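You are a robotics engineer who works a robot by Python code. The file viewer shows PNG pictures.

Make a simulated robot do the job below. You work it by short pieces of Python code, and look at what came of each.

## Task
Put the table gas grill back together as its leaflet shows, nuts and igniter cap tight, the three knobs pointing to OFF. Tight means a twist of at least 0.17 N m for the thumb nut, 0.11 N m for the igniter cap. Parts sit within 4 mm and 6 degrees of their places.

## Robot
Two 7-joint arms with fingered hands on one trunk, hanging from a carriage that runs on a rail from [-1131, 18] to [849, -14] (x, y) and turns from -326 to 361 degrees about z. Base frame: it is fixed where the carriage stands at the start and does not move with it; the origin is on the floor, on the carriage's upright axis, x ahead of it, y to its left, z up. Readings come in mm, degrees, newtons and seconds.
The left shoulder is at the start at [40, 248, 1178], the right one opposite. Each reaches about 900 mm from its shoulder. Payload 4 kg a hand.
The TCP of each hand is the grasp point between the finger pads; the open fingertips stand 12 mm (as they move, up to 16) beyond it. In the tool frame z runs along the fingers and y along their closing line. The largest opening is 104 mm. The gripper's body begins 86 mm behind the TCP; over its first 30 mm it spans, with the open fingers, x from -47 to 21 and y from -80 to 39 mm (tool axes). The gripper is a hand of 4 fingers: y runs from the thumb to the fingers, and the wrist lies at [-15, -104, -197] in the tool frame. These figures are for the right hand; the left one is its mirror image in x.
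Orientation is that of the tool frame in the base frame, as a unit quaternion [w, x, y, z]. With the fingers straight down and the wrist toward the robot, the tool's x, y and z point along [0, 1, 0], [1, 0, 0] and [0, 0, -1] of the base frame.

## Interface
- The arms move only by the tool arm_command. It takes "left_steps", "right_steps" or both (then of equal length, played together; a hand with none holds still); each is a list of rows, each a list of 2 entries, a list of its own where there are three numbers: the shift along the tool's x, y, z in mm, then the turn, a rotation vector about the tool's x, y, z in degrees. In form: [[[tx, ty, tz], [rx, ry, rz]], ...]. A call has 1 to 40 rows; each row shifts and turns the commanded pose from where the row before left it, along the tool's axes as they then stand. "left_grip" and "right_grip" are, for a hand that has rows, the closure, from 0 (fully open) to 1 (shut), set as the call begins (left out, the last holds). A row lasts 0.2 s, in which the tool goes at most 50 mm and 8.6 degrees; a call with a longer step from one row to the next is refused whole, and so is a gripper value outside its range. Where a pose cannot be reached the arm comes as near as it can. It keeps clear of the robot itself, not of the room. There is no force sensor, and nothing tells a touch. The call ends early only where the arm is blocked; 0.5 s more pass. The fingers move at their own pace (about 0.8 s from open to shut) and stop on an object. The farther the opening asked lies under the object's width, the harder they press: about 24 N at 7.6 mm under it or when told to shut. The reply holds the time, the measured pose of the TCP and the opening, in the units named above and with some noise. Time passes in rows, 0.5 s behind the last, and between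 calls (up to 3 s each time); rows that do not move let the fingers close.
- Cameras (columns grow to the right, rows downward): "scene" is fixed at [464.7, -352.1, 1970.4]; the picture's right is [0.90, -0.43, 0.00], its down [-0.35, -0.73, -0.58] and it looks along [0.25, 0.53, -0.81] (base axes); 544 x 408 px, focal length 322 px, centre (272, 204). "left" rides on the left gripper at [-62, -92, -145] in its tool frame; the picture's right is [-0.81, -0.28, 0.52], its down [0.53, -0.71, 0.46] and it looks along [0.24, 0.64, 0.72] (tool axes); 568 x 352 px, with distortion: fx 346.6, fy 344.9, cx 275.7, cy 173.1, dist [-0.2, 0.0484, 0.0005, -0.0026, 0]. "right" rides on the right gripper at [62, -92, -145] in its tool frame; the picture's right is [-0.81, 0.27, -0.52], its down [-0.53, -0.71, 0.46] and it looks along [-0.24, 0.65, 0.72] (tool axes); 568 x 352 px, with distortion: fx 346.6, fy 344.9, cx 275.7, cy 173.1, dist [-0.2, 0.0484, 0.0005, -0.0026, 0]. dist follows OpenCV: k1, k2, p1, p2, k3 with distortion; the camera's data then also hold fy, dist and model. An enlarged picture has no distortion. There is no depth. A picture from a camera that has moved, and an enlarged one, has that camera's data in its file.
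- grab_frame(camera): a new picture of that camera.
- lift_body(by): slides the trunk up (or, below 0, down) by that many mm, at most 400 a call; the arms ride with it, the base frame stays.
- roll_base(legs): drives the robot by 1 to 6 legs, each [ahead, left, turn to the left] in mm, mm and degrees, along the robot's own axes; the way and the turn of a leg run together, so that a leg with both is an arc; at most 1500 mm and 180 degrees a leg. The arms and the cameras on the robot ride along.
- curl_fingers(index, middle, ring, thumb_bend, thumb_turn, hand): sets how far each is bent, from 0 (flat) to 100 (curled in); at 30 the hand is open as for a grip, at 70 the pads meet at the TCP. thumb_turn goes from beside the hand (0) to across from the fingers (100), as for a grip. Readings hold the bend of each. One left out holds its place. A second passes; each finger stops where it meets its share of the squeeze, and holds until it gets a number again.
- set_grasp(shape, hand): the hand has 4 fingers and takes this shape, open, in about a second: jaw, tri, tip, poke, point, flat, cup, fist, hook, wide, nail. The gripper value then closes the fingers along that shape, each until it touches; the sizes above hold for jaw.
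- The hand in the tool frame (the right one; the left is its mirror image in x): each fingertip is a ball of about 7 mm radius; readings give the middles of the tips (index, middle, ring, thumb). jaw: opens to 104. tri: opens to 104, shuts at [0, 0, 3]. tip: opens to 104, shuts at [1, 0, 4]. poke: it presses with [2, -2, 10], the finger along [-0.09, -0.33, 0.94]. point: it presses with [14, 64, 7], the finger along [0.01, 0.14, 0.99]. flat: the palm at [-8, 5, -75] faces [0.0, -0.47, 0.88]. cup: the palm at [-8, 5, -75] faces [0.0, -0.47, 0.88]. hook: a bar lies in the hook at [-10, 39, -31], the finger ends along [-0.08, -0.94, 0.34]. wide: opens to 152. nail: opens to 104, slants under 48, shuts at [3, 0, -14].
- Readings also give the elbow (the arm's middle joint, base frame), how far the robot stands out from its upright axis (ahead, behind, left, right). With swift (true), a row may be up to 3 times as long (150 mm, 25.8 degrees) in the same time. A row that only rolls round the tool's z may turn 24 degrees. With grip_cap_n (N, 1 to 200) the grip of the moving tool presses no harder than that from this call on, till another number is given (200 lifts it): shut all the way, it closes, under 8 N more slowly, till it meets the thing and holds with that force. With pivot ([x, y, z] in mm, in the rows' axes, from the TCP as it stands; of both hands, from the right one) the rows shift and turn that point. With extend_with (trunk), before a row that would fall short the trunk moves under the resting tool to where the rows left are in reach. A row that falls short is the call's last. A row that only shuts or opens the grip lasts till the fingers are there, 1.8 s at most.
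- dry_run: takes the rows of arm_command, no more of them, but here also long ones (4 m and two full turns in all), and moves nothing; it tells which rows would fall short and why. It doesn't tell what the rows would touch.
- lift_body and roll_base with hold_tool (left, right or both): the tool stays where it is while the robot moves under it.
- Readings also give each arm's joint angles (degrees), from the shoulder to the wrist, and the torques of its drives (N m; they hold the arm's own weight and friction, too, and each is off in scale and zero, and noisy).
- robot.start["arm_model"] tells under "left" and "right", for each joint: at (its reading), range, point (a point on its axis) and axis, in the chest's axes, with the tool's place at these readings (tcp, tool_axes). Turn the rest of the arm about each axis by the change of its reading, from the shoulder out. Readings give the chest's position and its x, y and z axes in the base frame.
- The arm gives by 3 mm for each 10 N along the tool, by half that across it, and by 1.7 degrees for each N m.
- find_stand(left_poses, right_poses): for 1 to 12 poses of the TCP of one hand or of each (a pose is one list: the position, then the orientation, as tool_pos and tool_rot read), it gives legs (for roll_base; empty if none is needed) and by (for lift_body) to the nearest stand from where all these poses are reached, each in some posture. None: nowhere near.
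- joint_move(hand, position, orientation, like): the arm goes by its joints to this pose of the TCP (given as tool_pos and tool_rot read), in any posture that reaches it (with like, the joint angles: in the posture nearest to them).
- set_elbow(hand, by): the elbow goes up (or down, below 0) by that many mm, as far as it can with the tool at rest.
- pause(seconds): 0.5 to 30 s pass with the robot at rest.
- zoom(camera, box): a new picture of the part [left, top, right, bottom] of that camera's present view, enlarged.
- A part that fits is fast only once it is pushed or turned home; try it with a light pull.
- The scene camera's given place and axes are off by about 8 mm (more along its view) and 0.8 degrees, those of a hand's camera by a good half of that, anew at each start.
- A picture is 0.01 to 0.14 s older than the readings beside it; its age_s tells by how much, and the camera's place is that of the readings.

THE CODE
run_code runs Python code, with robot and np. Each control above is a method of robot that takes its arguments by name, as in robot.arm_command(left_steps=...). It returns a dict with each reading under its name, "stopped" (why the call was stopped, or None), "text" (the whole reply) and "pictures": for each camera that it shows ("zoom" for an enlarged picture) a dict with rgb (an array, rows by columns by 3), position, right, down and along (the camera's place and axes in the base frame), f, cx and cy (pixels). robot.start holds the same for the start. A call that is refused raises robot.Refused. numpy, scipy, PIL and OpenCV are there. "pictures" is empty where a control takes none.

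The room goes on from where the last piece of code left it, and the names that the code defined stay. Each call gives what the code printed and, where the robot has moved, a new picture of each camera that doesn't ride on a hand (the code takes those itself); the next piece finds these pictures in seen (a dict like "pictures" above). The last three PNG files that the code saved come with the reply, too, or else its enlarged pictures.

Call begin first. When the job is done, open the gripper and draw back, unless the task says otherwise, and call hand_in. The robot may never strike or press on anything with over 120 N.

Request:
begin()

```text
The code runs in /workdir/runs/start0.
time: 0.0
left_tool_pos: [371.6, 409.6, 1186.9]
left_tool_rot: [-0.001, 0.707, 0.707, 0.001]
left_opening: 103.7
left_shape: jaw
left_bend: [30.0, 30.0, 30.0, 30.0, 97.0]
left_fingertips: [[-6.1, 57.7, 3.2], [10.7, 59.1, 4.2], [29.0, 60.1, -0.1], [0.2, -59.3, 2.9]]
left_joint angles: [-13.7, 80.9, 58.4, 127.7, 89.9, -99.4, 30.3]
left_joint torques: [4.96, 12.17, 6.67, -2.38, -0.21, 0.48, 0.23]
left_elbow: [51.2, 572.0, 1151.9]
right_tool_pos: [636.7, -20.2, 1165.5]
right_tool_rot: [0.0, 0.707, 0.707, 0.0]
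right_opening: 103.8
right_shape: jaw
right_bend: [30.0, 30.0, 30.0, 30.0, 97.0]
right_fingertips: [[6.6, 57.7, 2.0], [-11.4, 59.5, 4.8], [-28.0, 59.2, 0.6], [-0.6, -58.6, 1.9]]
right_joint angles: [104.7, 17.9, -81.6, 77.4, -110.9, 86.6, -121.5]
right_joint torques: [22.53, 0.23, 12.56, -1.66, -0.46, -0.22, 0.09]
right_elbow: [346.0, -320.1, 1261.2]
trunk travel left (down, up): [-300.0, 463.0]
robot x, y, heading: [0.2, 1.0, 0.1]
stands out: [712.0, 94.0, 644.0, 393.0]
chest position: [1.8, -0.3, 1178.2]
chest axes: [[1.0, 0.0, 0.0], [0.0, 1.0, 0.0], [0.0, 0.0, 1.0]]
at 0 s; pictures: scene
```

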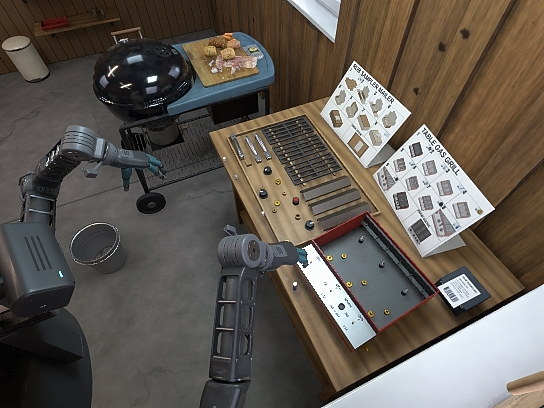

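```python
from PIL import Image
import json
def save(p,name,scale=1):
    im=Image.fromarray(p['rgb'])
    if scale!=1: im=im.resize((int(im.width*scale),int(im.height*scale)),Image.LANCZOS)
    im.save(name)
r=robot.zoom(camera='scene',box=[370,120,500,260]); save(r['pictures']['zoom'],'a.png'); print(r['text'], {k:v for k,v in r['pictures']['zoom'].items() if k!='rgb'}, r['pictures']['zoom']['rgb'].shape)
r=robot.zoom(camera='scene',box=[215,105,385,240]); save(r['pictures']['zoom'],'b.png')
r=robot.zoom(camera='scene',box=[280,205,450,355]); save(r['pictures']['zoom'],'c.png')
print(robot.start.keys())
print(robot.start['arm_model'])
```

```text
2.91 times; it has an f, cx and cy of its own {'position': array([ 464.7, -352.1, 1970.4]), 'right': array([ 0.9038, -0.4279,  0.    ]), 'down': array([-0.3471, -0.733 , -0.585 ]), 'along': array([ 0.2503,  0.5287, -0.811 ]), 'f': 937.2, 'cx': -203.0, 'cy': 244.8, 'age_s': 0.078} (408, 544, 3)
dict_keys(['stopped', 'text', 'time', 'left_tool_pos', 'left_tool_rot', 'left_opening', 'left_shape', 'left_bend', 'left_fingertips', 'left_joint angles', 'left_joint torques', 'left_elbow', 'right_tool_pos', 'right_tool_rot', 'right_opening', 'right_shape', 'right_bend', 'right_fingertips', 'right_joint angles', 'right_joint torques', 'right_elbow', 'trunk travel left (down, up)', 'robot x, y, heading', 'stands out', 'chest position', 'chest axes', 'pictures', 'arm_model'])
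{'left': {'at': [-13.71, 80.94, 58.44, 127.73, 89.92, -99.36, 30.27], 'range': [[-66.0, 170.0], [-23.0, 147.0], [-147.0, 147.0], [2.0, 144.0], [-164.0, 164.0], [-115.0, 115.0], [-172.0, 172.0]], 'point': [[40.0, 176.5, 0.0], [40.0, 248.3, 0.0], [36.4, 344.4, -14.9], [49.7, 572.8, -28.3], [127.6, 543.3, 53.3], [266.9, 424.3, 206.7], [300.0, 424.3, 162.8]], 'axis': [[0.0, -1.0, 0.0], [0.9715, 0.0, -0.2371], [0.0373, -0.9875, 0.153], [0.7053, -0.0824, -0.7041], [-0.5827, 0.4981, -0.6421], [-0.4027, -0.8633, -0.3043], [-0.6017, -0.0009, 0.7987]], 'slides': [False, False, False, False, False, False, False], 'tcp': [371.3, 409.5, 9.5], 'tool_axes': [[0.0001, 1.0, 0.0011], [1.0, -0.0001, -0.0001], [-0.0001, 0.0011, -1.0]]}, 'right': {'at': [104.73, 17.95, -81.61, 77.39, -110.94, 86.58, -121.5], 'range': [[-66.0, 170.0], [-23.0, 147.0], [-147.0, 147.0], [2.0, 144.0], [-164.0, 164.0], [-115.0, 115.0], [-172.0, 172.0]], 'point': [[40.0, -176.5, 0.0], [40.0, -248.3, 0.0], [129.6, -278.3, 23.6], [346.5, -319.3, 85.2], [423.2, -239.1, 121.0], [531.3, -35.7, 184.6], [564.5, -35.7, 140.7]], 'axis': [[0.0, -1.0, 0.0], [0.2543, 0.0, -0.9671], [0.9201, -0.3081, 0.2419], [-0.2951, -0.1389, 0.9453], [0.4523, 0.8512, 0.2662], [-0.6806, 0.5223, -0.5138], [0.6024, -0.0003, -0.7982]], 'slides': [False, False, False, False, False, False, False], 'tcp': [635.9, -20.7, -12.6], 'tool_axes': [[0.0001, 1.0, -0.0003], [1.0, -0.0001, 0.0007], [0.0007, -0.0003, -1.0]]}}
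at 0 s; pictures: a.png, b.png, c.png
```

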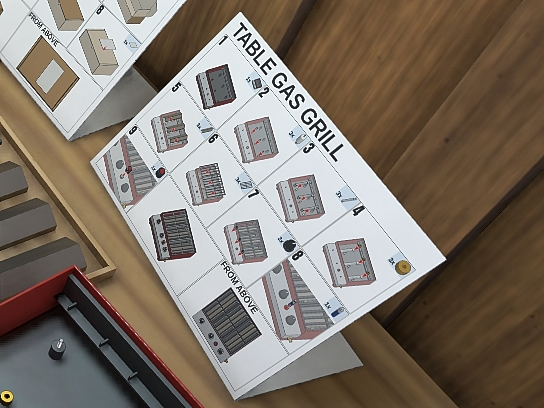

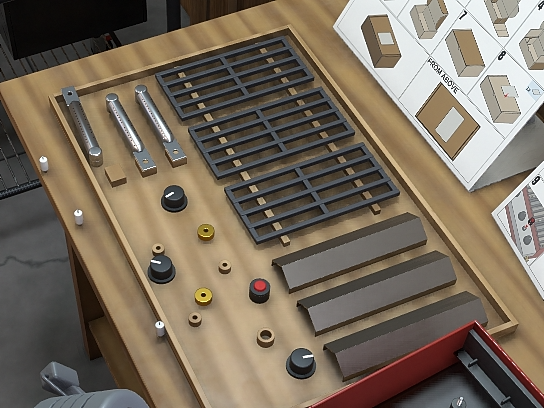

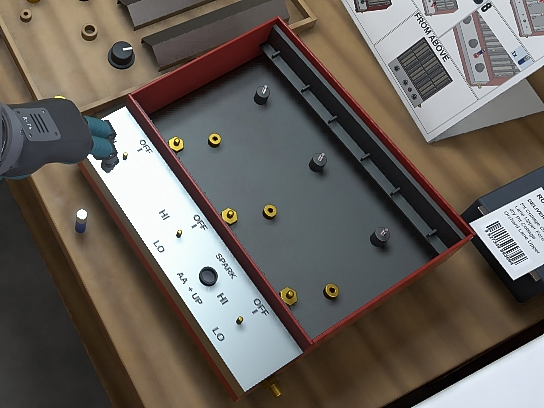

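```python
r=robot.zoom(camera='scene',box=[385,130,470,194]); save(r['pictures']['zoom'],'a.png',2)
r=robot.zoom(camera='scene',box=[405,170,495,238]); save(r['pictures']['zoom'],'b.png',2)
l=robot.grab_frame(camera='left')['pictures']['left']; rr=robot.grab_frame(camera='right')['pictures']['right']
Image.fromarray(np.vstack([l['rgb'],rr['rgb']])).save('c.png')
print({k:v for k,v in rr.items() if k!='rgb'})
```

```text
{'position': array([ 543.6,   41.2, 1311.5]), 'right': array([ 0.2742, -0.81  ,  0.5183]), 'down': array([-0.7128, -0.533 , -0.4559]), 'along': array([ 0.6455, -0.2443, -0.7236]), 'f': 346.6, 'cx': 275.7, 'cy': 173.1, 'fy': 344.9, 'dist': array([-0.2   ,  0.0484,  0.0005, -0.0026,  0.    ]), 'model': 'radial', 'age_s': 0.014}
at 0 s; pictures: a.png, b.png, c.png
```

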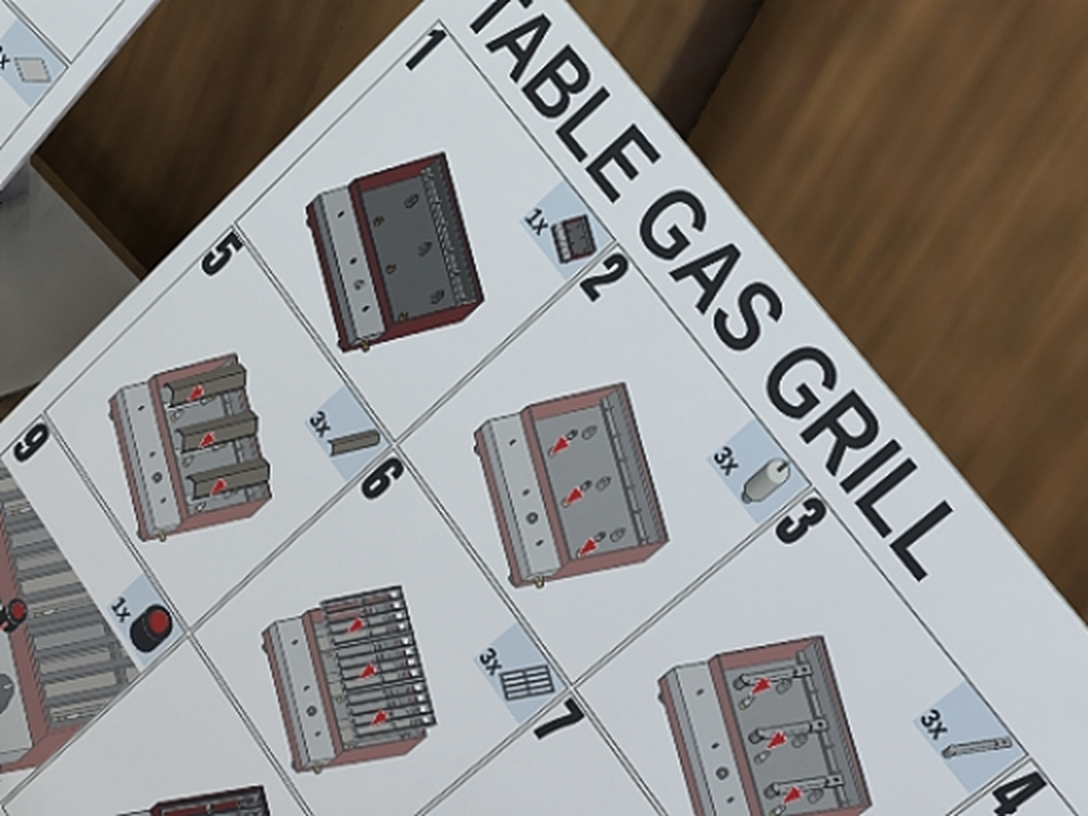

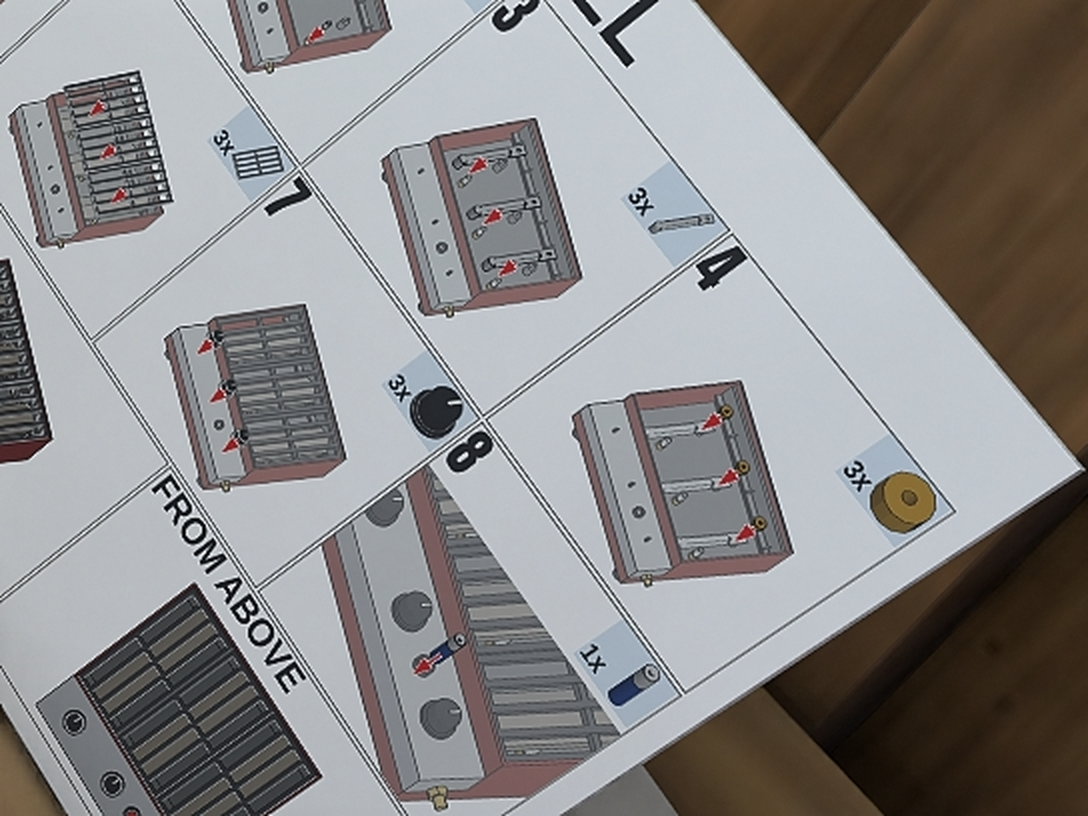

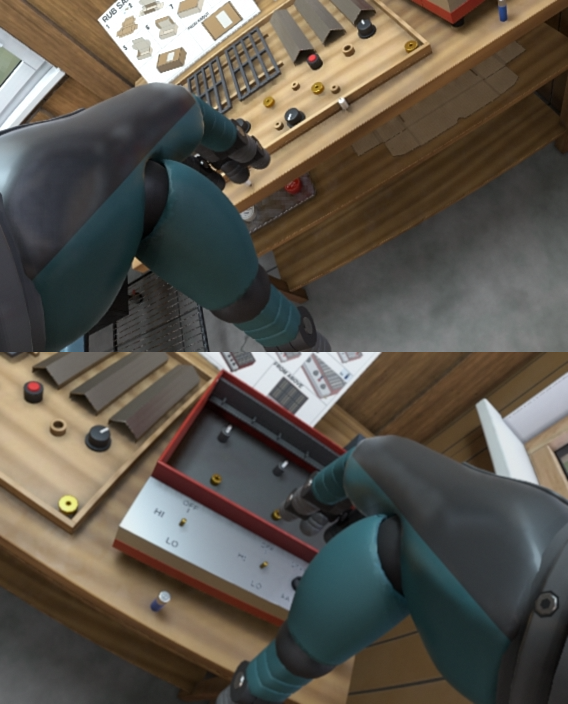

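```python
import time
def Z(cam,box,name=None,scale=2):
    p=robot.zoom(camera=cam,box=[int(b) for b in box])['pictures']['zoom']
    if name: save(p,name,scale)
    return p
zs={}
zs['t1']=Z('scene',[220,120,310,188],'a.png')
zs['t2']=Z('scene',[240,172,330,240],'b.png')
zs['t3']=Z('scene',[290,165,380,233],'c.png')
```

```text
at 0 s; pictures: a.png, b.png, c.png
```

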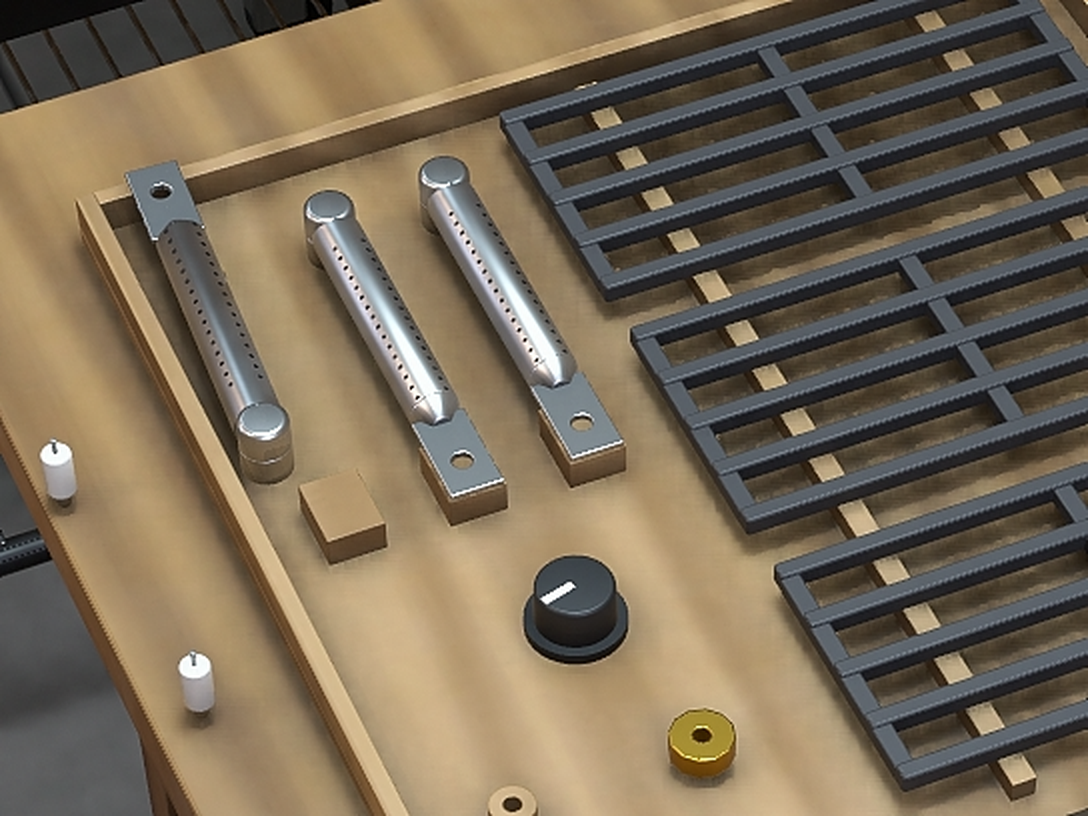

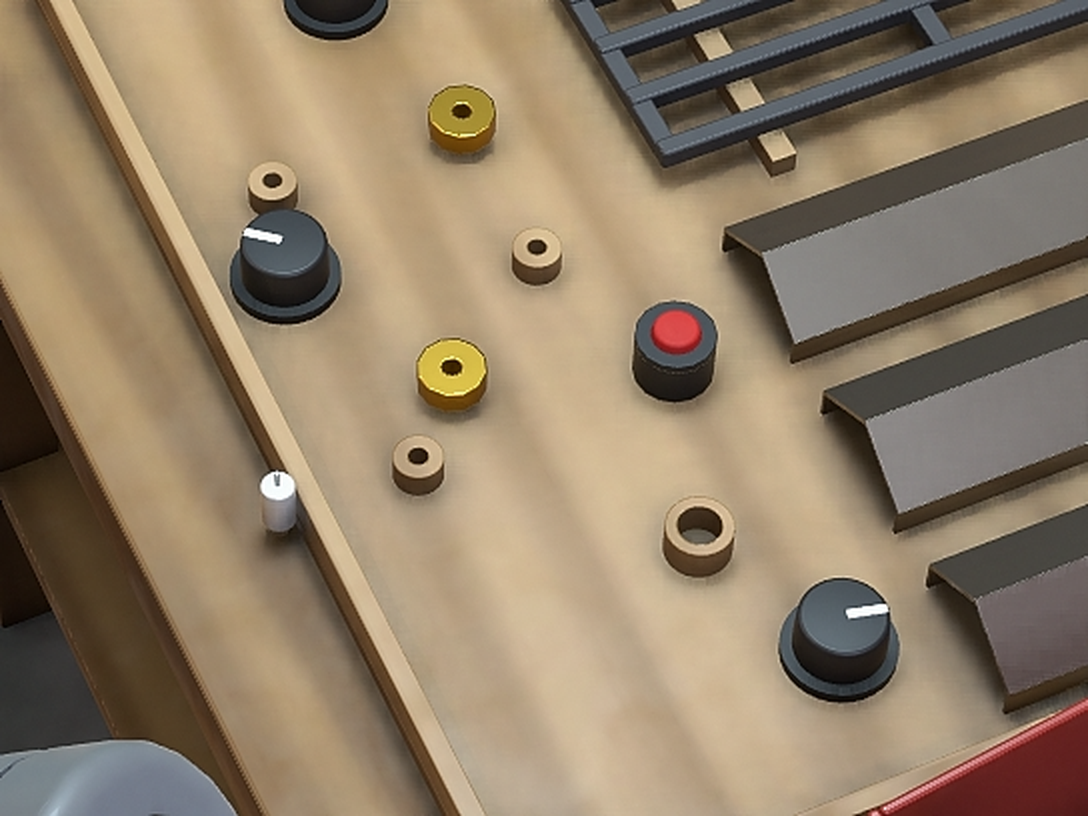

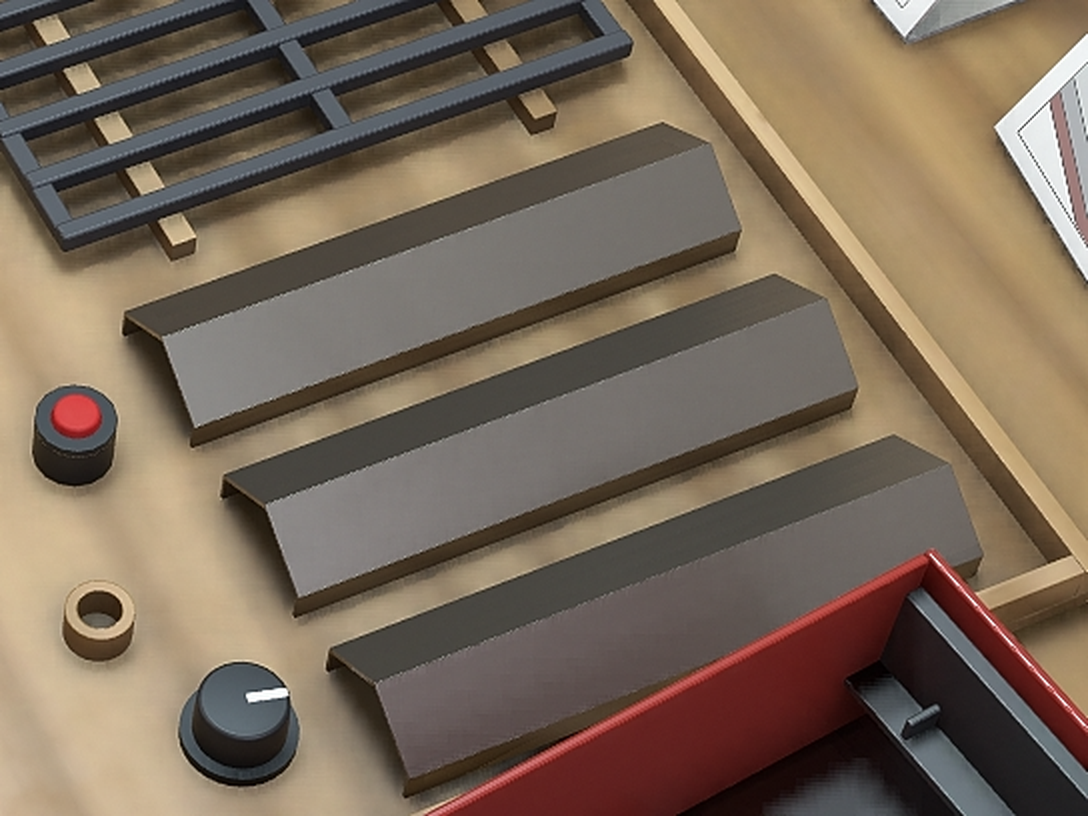

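```python
zs['g1']=Z('scene',[310,208,400,276],'a.png')
zs['g2']=Z('scene',[352,256,442,324],'b.png')
zs['g3']=Z('scene',[290,275,390,350],'c.png')
```

```text
at 0 s; pictures: a.png, b.png, c.png
```

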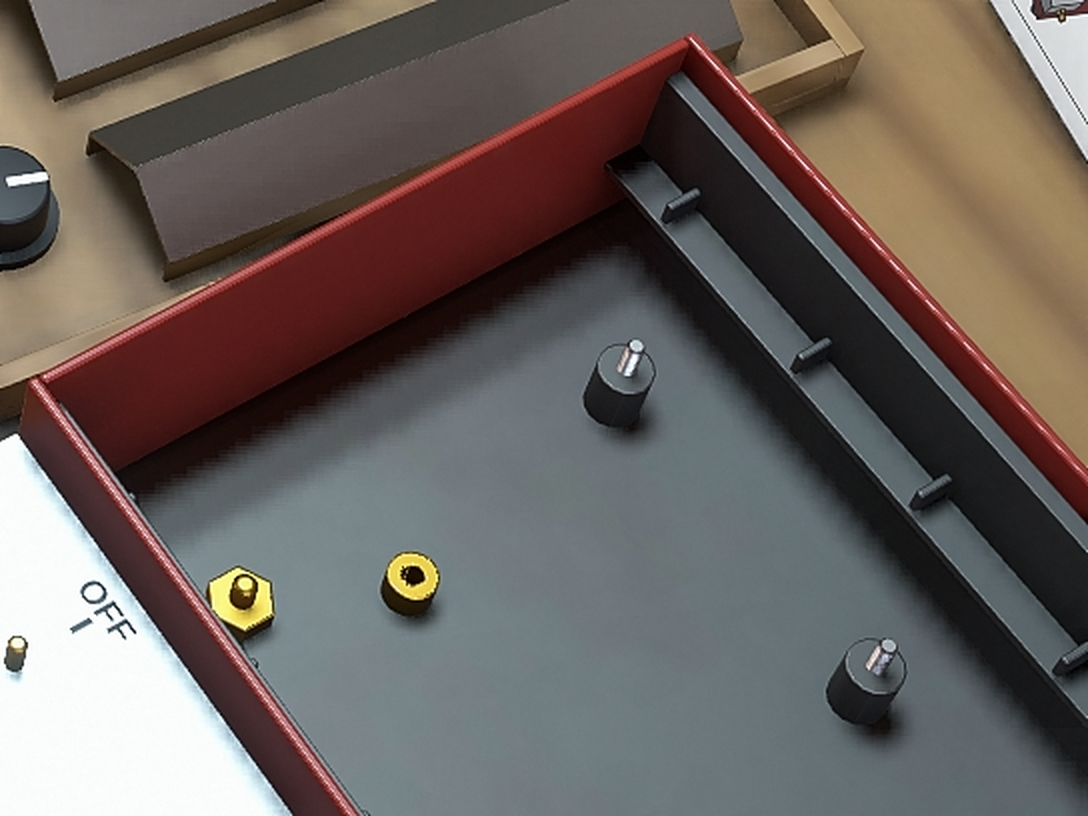

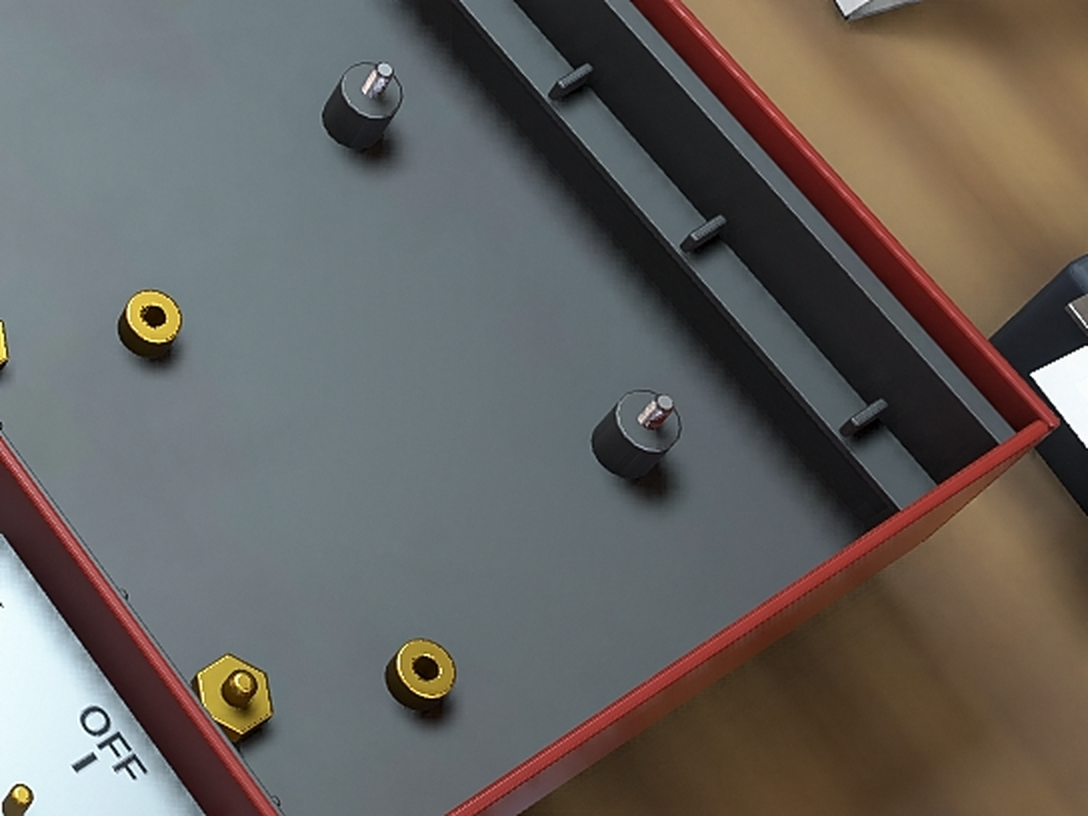

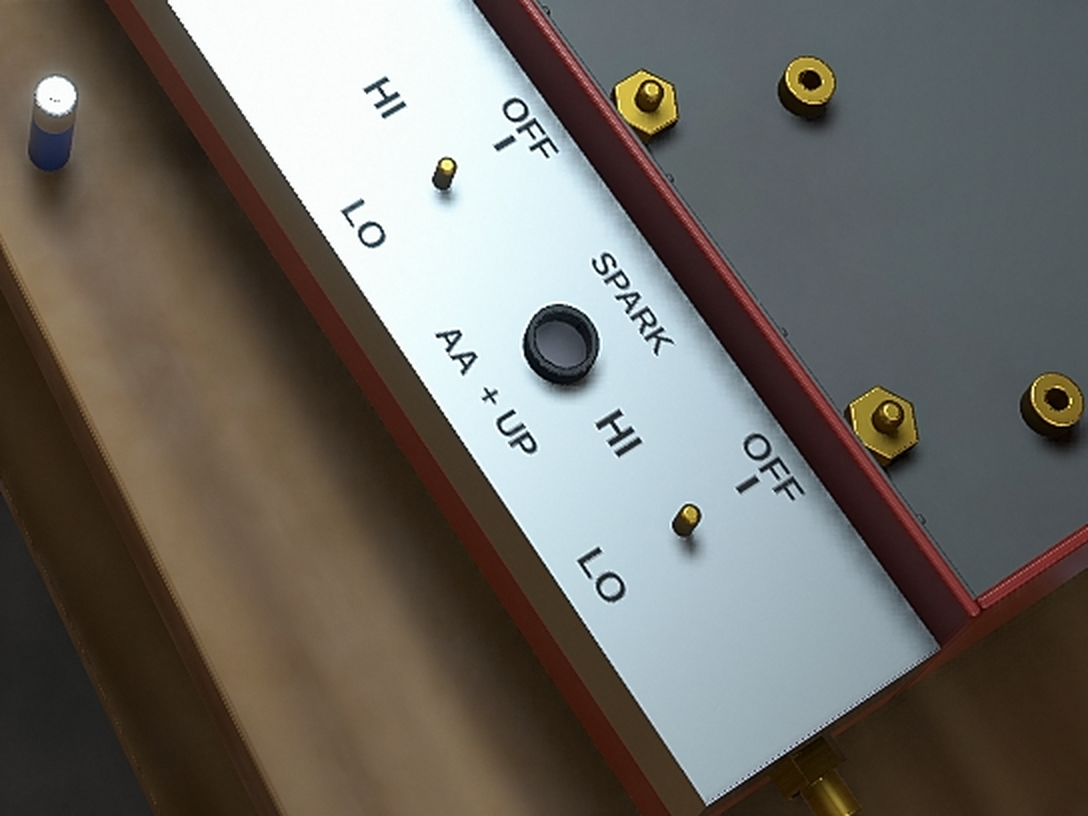

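```python
lib = r'''
import numpy as np, cv2, pickle, time
from PIL import Image, ImageDraw
from scipy.spatial.transform import Rotation as Rot
from scipy.optimize import least_squares
np.set_printoptions(precision=2,suppress=True,linewidth=160)
def A(*a): return np.array(a,float) if len(a)>1 else np.array(a[0],float)
def unit(v): v=np.array(v,float); return v/np.linalg.norm(v)
def q2R(q): return Rot.from_quat([q[1],q[2],q[3],q[0]]).as_matrix()
def R2q(R):
    q=Rot.from_matrix(R).as_quat(); return [float(q[3]),float(q[0]),float(q[1]),float(q[2])]
def rv(v): return Rot.from_rotvec(np.radians(np.array(v,float))).as_matrix()
def R2v(R): return np.degrees(Rot.from_matrix(R).as_rotvec())
def Rz(a): return rv([0,0,a])
def Rx(a): return rv([a,0,0])
def Ry(a): return rv([0,a,0])
RD=np.array([[0,1,0],[1,0,0],[0,0,-1.]])
def camR(p):
    M=np.array([p['right'],p['down'],p['along']],float).T
    U,_,Vt=np.linalg.svd(M); return U@Vt
def nrm(p,u,v):
    if 'dist' in p and p['dist'] is not None:
        K=np.array([[p['f'],0,p['cx']],[0,p.get('fy',p['f']),p['cy']],[0,0,1]])
        xy=cv2.undistortPointsIter(np.array([[[u,v]]],float),K,np.array(p['dist'],float),None,None,(3,50,1e-9))[0,0]
        return np.array([xy[0],xy[1],1])
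    return np.array([(u-p['cx'])/p['f'],(v-p['cy'])/p.get('fy',p['f']),1])
def ray(p,u,v): return np.array(p['position'],float), unit(camR(p)@nrm(p,u,v))
def proj(p,X):
    c=camR(p).T@(np.array(X,float)-p['position']); x,y=c[0]/c[2],c[1]/c[2]
    if 'dist' in p and p['dist'] is not None:
        k1,k2,p1,p2,k3=p['dist']; r2=x*x+y*y; s=1+k1*r2+k2*r2*r2+k3*r2**3
        x,y=x*s+2*p1*x*y+p2*(r2+2*x*x), y*s+p1*(r2+2*y*y)+2*p2*x*y
    return np.array([p['f']*x+p['cx'],p.get('fy',p['f'])*y+p['cy']])
def onz(p,u,v,z):
    o,d=ray(p,u,v); return o+d*(z-o[2])/d[2]
def tri(obs):
    M=np.zeros((3,3)); b=np.zeros(3); rs=[ray(*o) for o in obs]
    for o,d in rs:
        P=np.eye(3)-np.outer(d,d); M+=P; b+=P@o
    X=np.linalg.solve(M,b)
    return X,[float(np.round(np.linalg.norm(np.cross(X-o,d)),2)) for o,d in rs]
'''
open('lib.py','w').write(lib); exec(lib)
print(tri([(zs['t2'],677/2,328/2),(rr,34,386-352)]))
print(tri([(zs['g3'],55/2,96/2),(rr,165,597-352)]))
print(tri([(zs['g1'],412/2,575/2),(rr,216,478-352)]))
print(tri([(zs['g1'],690/2,36/2),(rr,220,371-352)]))
print(tri([(zs['g1'],36/2,380/2),(rr,157,463-352)]))
print(tri([(zs['g1'],17/2,643/2),(rr,183,520-352)]))
print(tri([(zs['t2'],699/2,522/2),(rr,58,424-352)]))
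r=robot.grab_frame(camera='left'); print(r['text'], r.keys())
```

```text
(array([911.95, 354.62, 859.7 ]), [3.94, 3.94])
(array([719.22,   3.09, 890.08]), [4.34, 4.34])
(array([939.65,  24.45, 885.05]), [0.63, 0.63])
(array([1090.95,  122.87,  960.53]), [1.48, 1.48])
(array([842.78, 103.6 , 952.25]), [1.55, 1.55])
(array([798.38,  35.12, 939.46]), [2.22, 2.22])
(array([886.24, 284.48, 843.53]), [2.31, 2.31])
taken dict_keys(['stopped', 'text', 'taken', 'pictures'])
at 0 s; pictures: none, as the robot has not moved
```

```python
lib2 = r'''
def ortho(p,z,x0,x1,y0,y1,s=1.0,grid=50,name=None):
    # picture: up = +x, left = +y
    H=int((x1-x0)*s); W=int((y1-y0)*s)
    X,Y=np.meshgrid(x1-np.arange(H)/s,y1-np.arange(W)/s,indexing='ij')
    P=np.stack([X,Y,np.full_like(X,z)],-1)-p['position']; c=P@camR(p)
    x=c[...,0]/c[...,2]; y=c[...,1]/c[...,2]
    if 'dist' in p and p['dist'] is not None:
        k1,k2,p1,p2,k3=p['dist']; r2=x*x+y*y; q=1+k1*r2+k2*r2*r2
        x,y=x*q+2*p1*x*y+p2*(r2+2*x*x), y*q+p1*(r2+2*y*y)+2*p2*x*y
    im=cv2.remap(p['rgb'],(p['f']*x+p['cx']).astype('f4'),(p.get('fy',p['f'])*y+p['cy']).astype('f4'),cv2.INTER_CUBIC)
    im=Image.fromarray(im); d=ImageDraw.Draw(im)
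    if grid:
        for gx in range(int(np.ceil(x0/grid))*grid,int(x1)+1,grid):
            d.text((0,(x1-gx)*s-5),str(gx),fill=(255,255,0))
            for gy in range(int(np.ceil(y0/grid))*grid,int(y1)+1,grid):
                u,v=(y1-gy)*s,(x1-gx)*s; d.line([u-3,v,u+3,v],fill=(0,255,0)); d.line([u,v-3,u,v+3],fill=(0,255,0))
        for gy in range(int(np.ceil(y0/grid))*grid,int(y1)+1,grid): d.text(((y1-gy)*s-8,0),str(gy),fill=(255,255,0))
    if name: im.save(name)
    return im
'''
open('lib.py','a').write(lib2); exec(lib2)
p=Z('scene',[200,60,520,400])
ortho(p,835,600,1400,-450,950,0.85,100,'a.png')
ims=[]
for sh in ['tip','tri','nail']:
    r=robot.set_grasp(shape=sh,hand='right'); print(sh,r['right_fingertips'],r['right_bend'],r['right_opening'])
    a=robot.grab_frame(camera='right')['pictures']['right']['rgb']
    r=robot.arm_command(right_steps=[[[0,0,0],[0,0,0]]],right_grip=0.8); print(sh,r['right_fingertips'],r['right_bend'],r['right_opening'],r['right_tool_pos'],r['right_tool_rot'])
    b=robot.grab_frame(camera='right')['pictures']['right']['rgb']
    ims.append(np.hstack([a,b]))
Image.fromarray(np.vstack(ims)).save('b.png')
print(r['text'], r['pictures'].keys())
```

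```text
tip [[1.1, 57.7, 3.3], [-8.8, -4.8, -43.0], [-25.1, -7.3, -50.7], [-0.6, -58.6, 1.9]] [31.0, 90.0, 92.0, 30.0, 97.0] 103.1
tip [[1.2, 11.3, 2.2], [-8.6, -4.4, -49.4], [-24.6, -6.9, -57.1], [0.9, -13.1, 0.6]] [69.0, 94.0, 96.0, 62.0, 100.0] 20.6 [636.7, -20.2, 1165.5] [0.0, 0.707, 0.707, 0.0]
tri [[7.7, 57.3, 3.4], [-8.5, 53.6, 3.9], [-25.2, -6.1, -54.6], [0.1, -59.4, 1.7]] [32.0, 35.0, 95.0, 35.0, 98.0] 92.5
tri [[9.2, 16.2, 4.1], [-8.6, 17.4, 4.1], [-25.2, -6.1, -54.6], [-0.2, -18.1, 2.4]] [63.0, 62.0, 95.0, 61.0, 100.0] 22.3 [636.7, -20.2, 1165.5] [0.0, 0.707, 0.707, 0.0]
nail [[0.6, 58.0, 2.4], [-9.1, -3.9, -45.3], [-25.2, -6.1, -54.6], [-0.1, -59.6, 2.4]] [31.0, 92.0, 95.0, 30.0, 97.0] 103.2
nail [[2.6, 18.1, -12.5], [-9.4, -3.7, -46.8], [-25.2, -6.1, -54.6], [2.1, -17.9, -14.9]] [72.0, 93.0, 95.0, 50.0, 100.0] 20.4 [636.7, -20.2, 1165.5] [0.0, 0.707, 0.707, 0.0]
time: 9.0
left_tool_pos: [371.5, 409.6, 1186.9]
left_tool_rot: [-0.001, 0.707, 0.707, 0.001]
left_opening: 103.7
left_shape: jaw
left_bend: [30.0, 30.0, 30.0, 30.0, 97.0]
left_fingertips: [[-6.1, 57.7, 3.2], [10.7, 59.1, 4.2], [29.0, 60.1, -0.1], [0.2, -59.3, 2.9]]
left_joint angles: [-13.7, 80.9, 58.4, 127.7, 89.9, -99.4, 30.3]
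left_joint torques: [4.61, 12.34, 6.37, -2.7, -0.26, 0.51, 0.17]
left_elbow: [51.2, 572.0, 1151.9]
right_tool_pos: [636.7, -20.2, 1165.5]
right_tool_rot: [0.0, 0.707, 0.707, 0.0]
right_opening: 20.4
right_shape: nail
right_bend: [72.0, 93.0, 95.0, 50.0, 100.0]
right_fingertips: [[2.6, 18.1, -12.5], [-9.4, -3.7, -46.8], [-25.2, -6.1, -54.6], [2.1, -17.9, -14.9]]
right_joint angles: [104.7, 17.9, -81.6, 77.4, -110.9, 86.6, -121.5]
right_joint torques: [22.81, 0.54, 12.41, -1.47, -0.45, -0.21, 0.12]
right_elbow: [346.0, -320.1, 1261.2]
right joints allow a turn about the tool's z of: [80.0, -40.0]
trunk travel left (down, up): [-300.0, 463.0]
robot x, y, heading: [0.2, 1.0, 0.1]
stands out: [696.0, 94.0, 644.0, 393.0]
chest position: [1.8, -0.3, 1178.2]
chest axes: [[1.0, 0.0, 0.0], [0.0, 1.0, 0.0], [0.0, 0.0, 1.0]] dict_keys([])
at 9 s; pictures: scene, a.png, b.png
```

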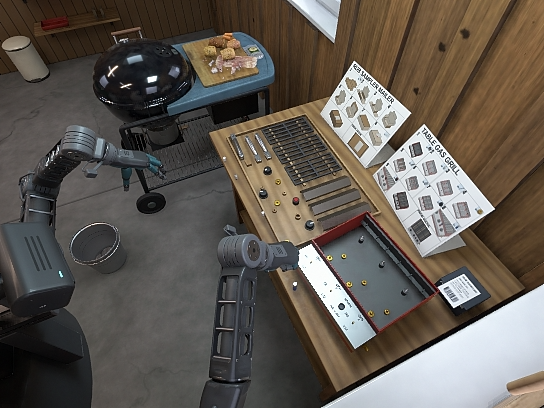

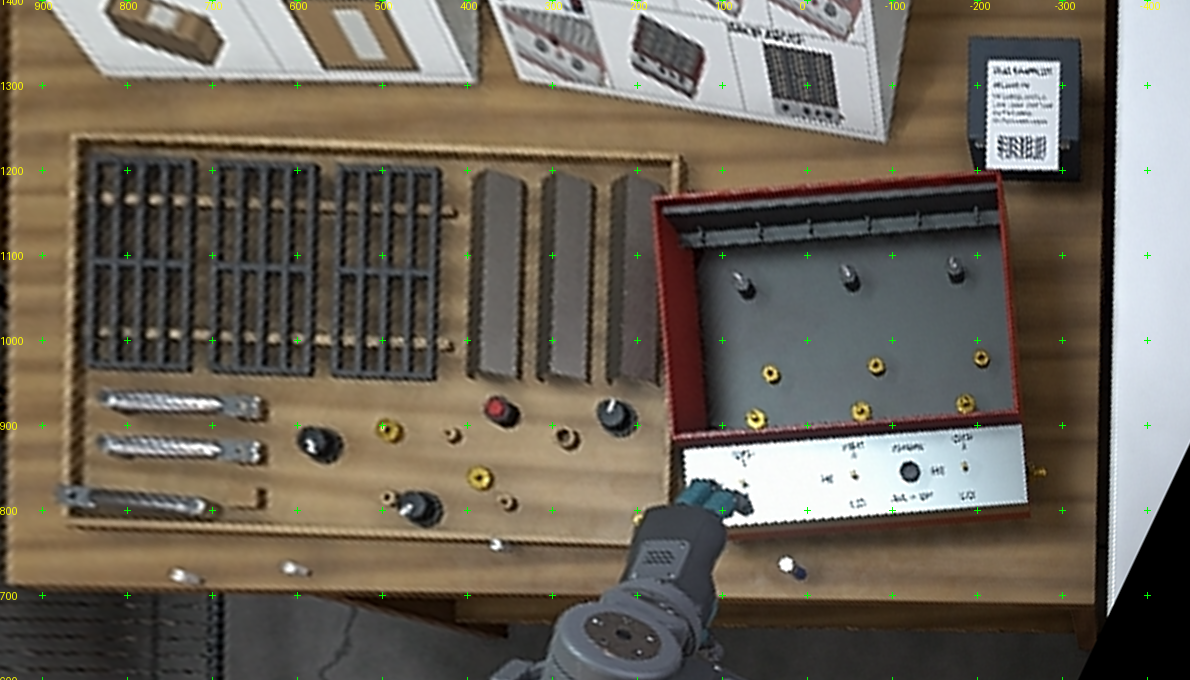

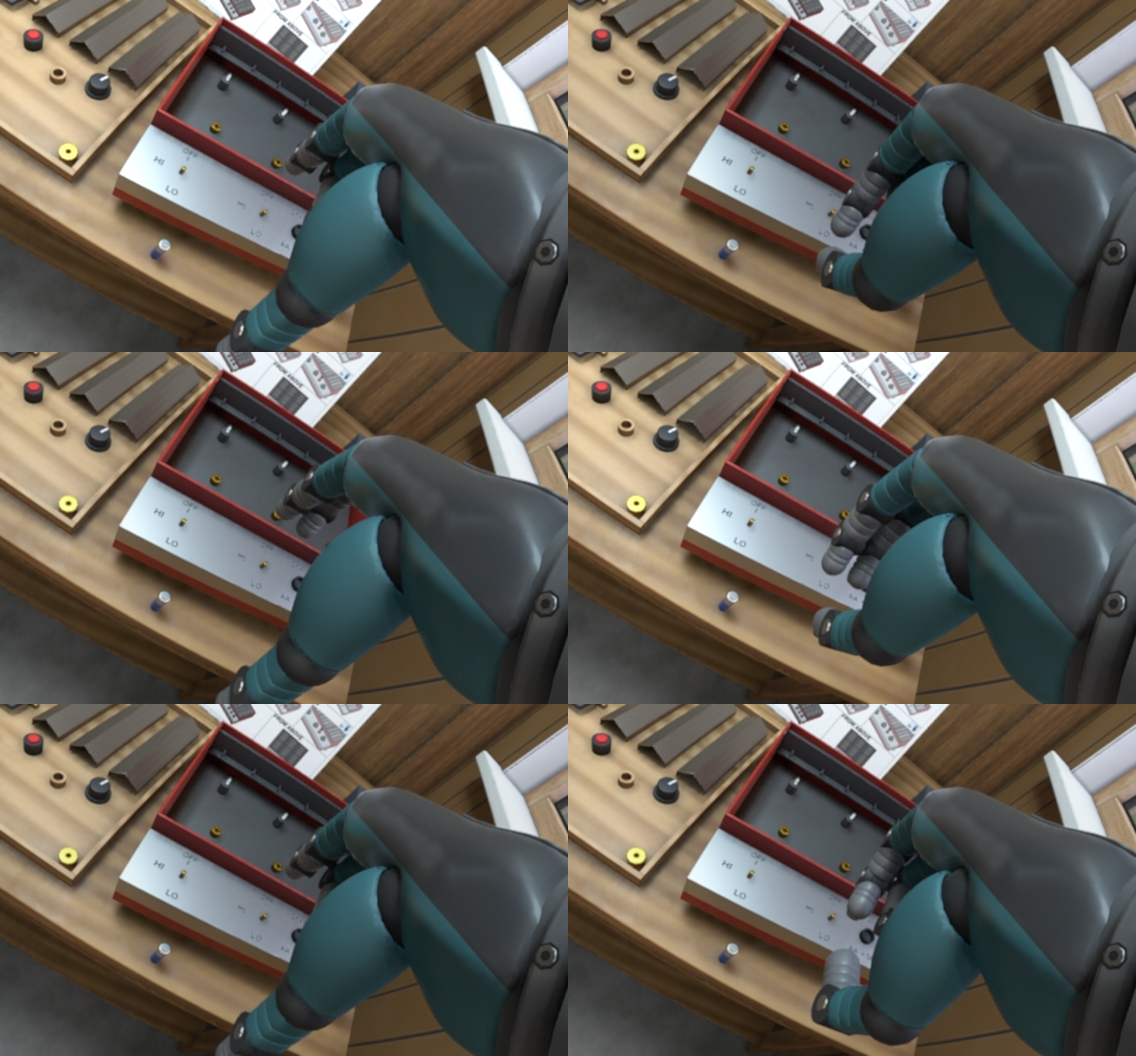

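```python
sc=robot.grab_frame(camera='scene')['pictures']['scene']
rr=robot.grab_frame(camera='right')['pictures']['right']
o,d1=ray(sc,322,406); _,d2=ray(sc,543,285); n=np.cross(d1,d2)
for uv in [(480,48),(505,125)]:
    o2,d=ray(rr,*uv); t=((o-o2)@n)/(d@n); print(o2+t*d)
for z in (900,1000,1100,1200): print(z,onz(sc,322,406,z),onz(sc,543,285,z))
Z('scene',[420,258,505,322],'a.png')
Z('scene',[260,220,544,408],'b.png')
Z('scene',[0,130,240,408],'c.png')
```

```text
[1355.31 -368.58 1169.52]
[1052.16 -361.64 1168.4 ]
900 [ 621.69 -350.48  900.  ] [1497.26 -370.52  900.  ]
1000 [ 607.02 -350.63 1000.  ] [1400.79 -368.8  1000.  ]
1100 [ 592.35 -350.78 1100.  ] [1304.33 -367.08 1100.  ]
1200 [ 577.69 -350.93 1200.  ] [1207.86 -365.35 1200.  ]
at 9 s; pictures: a.png, b.png, c.png
```

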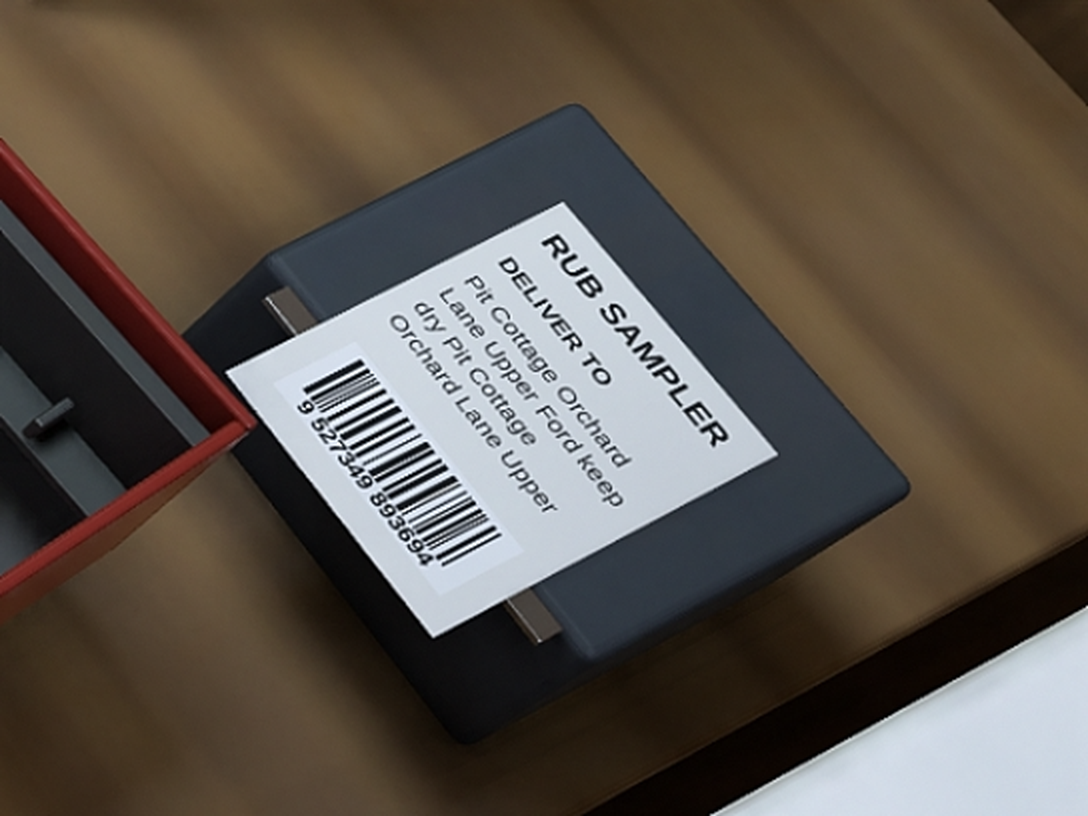

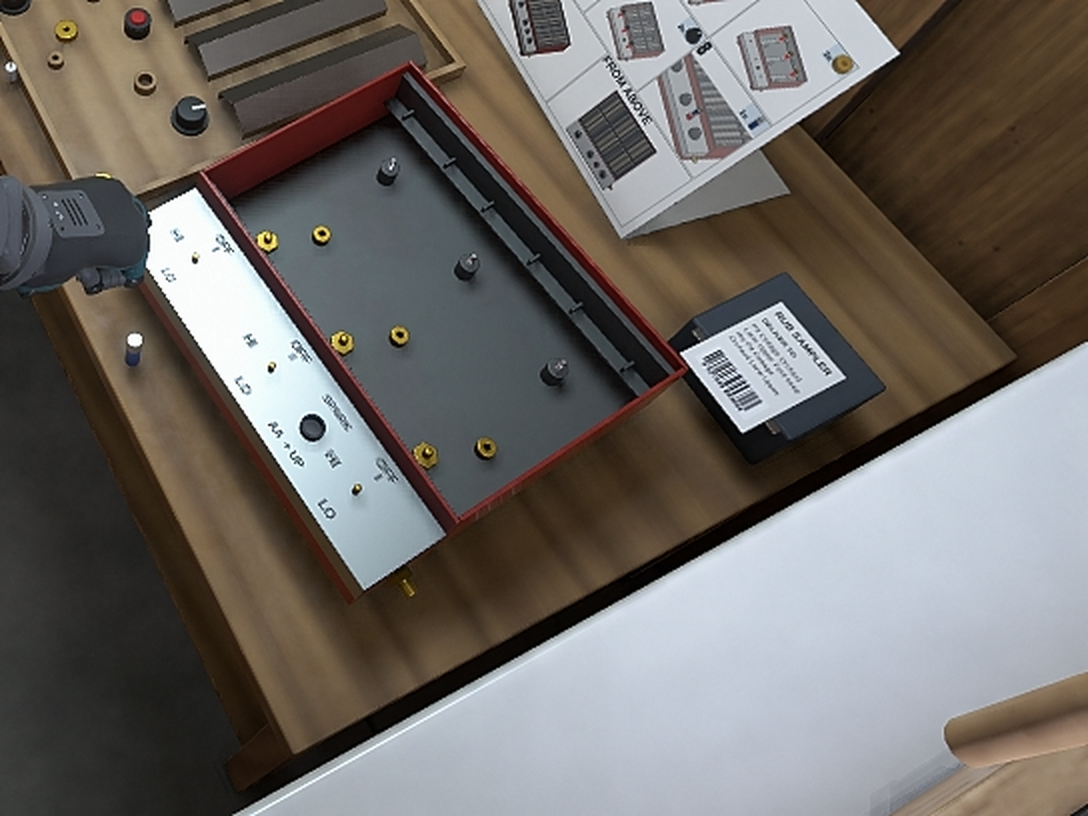

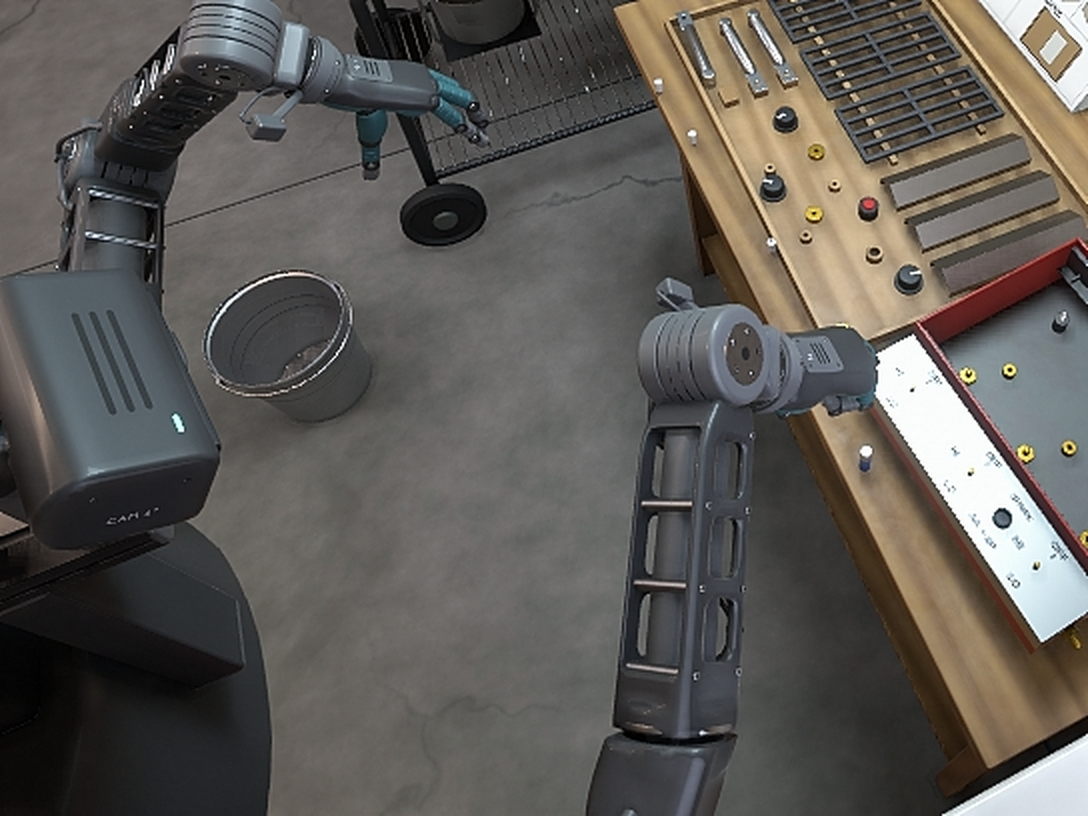

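```python
lib3 = r'''
S={}
def upd(r):
    for k,v in r.items():
        if k not in('pictures','text'): S[k]=v
    if r.get('stopped'): print('STOPPED:',r['stopped'])
    return r
def pose(h): return A(S[h+'_tool_pos']), q2R(S[h+'_tool_rot'])
def yawof(R): return np.degrees(np.arctan2(R[1,1],R[0,1]))
def down(yaw=0,tilt=None):
    R=Rz(yaw)@RD
    return R if tilt is None else R@rv(tilt)
def st(h):
    p,R=pose(h); t=np.degrees(np.arccos(np.clip(-R[2,2],-1,1)))
    print(h,'pos',p,'yaw %.1f tilt %.1f'%(yawof(R),t),'open',S[h+'_opening'],'q',np.round(S[h+'_joint angles']).astype(int).tolist(),'elb',np.round(S[h+'_elbow']).astype(int).tolist())
def mkrows(p,R,way,v=40,w=8):
    rows=[]
    for wp in way:
        p1,R1=np.array(wp[0],float),(wp[1] if wp[1] is not None else R)
        vv=wp[2] if len(wp)>2 else v
        dv=R2v(R.T@R1); n=max(1,int(np.ceil(max(np.linalg.norm(p1-p)/vv,np.linalg.norm(dv)/w)-1e-6)))
        dp=(p1-p)/n
        for i in range(n):
            rows.append([(R.T@dp).tolist(),(dv/n).tolist()]); R=R@rv(dv/n)
        p=p1
    return rows
ZR=[[0,0,0],[0,0,0]]
def send(h,rows,grip=None,cap=None,**kw):
    r=None
    for i in range(0,len(rows),40):
        a={h+'_steps':rows[i:i+40]}; a.update(kw)
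        if grip is not None and i==0: a[h+'_grip']=float(grip)
        if cap is not None: a['grip_cap_n']=cap
        r=upd(robot.arm_command(**a))
        if r.get('stopped'): break
    return r
AM=robot.start['arm_model']
def fk(h,q,chest=None,links=False):
    m=AM[h]; R=np.eye(3); t=np.zeros(3); pts=[]
    for i in range(7):
        c=A(m['point'][i]); pts.append(R@c+t)
        Ri=rv(unit(m['axis'][i])*(q[i]-m['at'][i])); t=t+R@(c-Ri@c); R=R@Ri
    cp,cR=chest if chest is not None else (A(S['chest position']),A(S['chest axes']).T)
    p=cR@(R@A(m['tcp'])+t)+cp; Rt=cR@R@A(m['tool_axes']).T
    if links: return p,Rt,np.array([cR@x+cp for x in pts])
    return p,Rt
def cam(h,name=None,scale=1):
    p=robot.grab_frame(camera=h)['pictures'][h]
    if name: save(p,name,scale)
    return p
'''
open('lib.py','a').write(lib3); exec(lib3)
upd(robot.pause(seconds=0.5))
for h in('left','right'):
    print(fk(h,S[h+'_joint angles'])[0]); st(h)
upd(robot.set_grasp(shape='tip',hand='right'))
p,R=pose('right')
r=send('right',mkrows(p,R,[(p+A(-150,-50,120),down(-65))]),grip=0.9); st('right')
c1=cam('right','a.png',2)
print(onz(sc,97,247,0),onz(sc,90,370,0),onz(sc,90,370,500))
```

```text
[ 373.09  409.48 1187.41]
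left pos [ 371.5  409.6 1186.9] yaw 0.0 tilt 0.2 open 103.7 q [-14, 81, 58, 128, 90, -99, 30] elb [51, 572, 1152]
[ 637.29  -20.41 1165.22]
right pos [ 636.7  -20.2 1165.5] yaw 0.0 tilt 0.0 open 20.3 q [105, 18, -82, 77, -111, 87, -122] elb [346, -320, 1261]
right pos [ 487.6  -70.9 1284.1] yaw -65.0 tilt 0.1 open 8.2 q [142, 11, -108, 79, -72, 116, -62] elb [250, -283, 1425]
[-173.23 1118.28    0.  ] [-314.83  342.85    0.  ] [-117.02  166.5   500.  ]
at 13 s; pictures: scene, a.png
```

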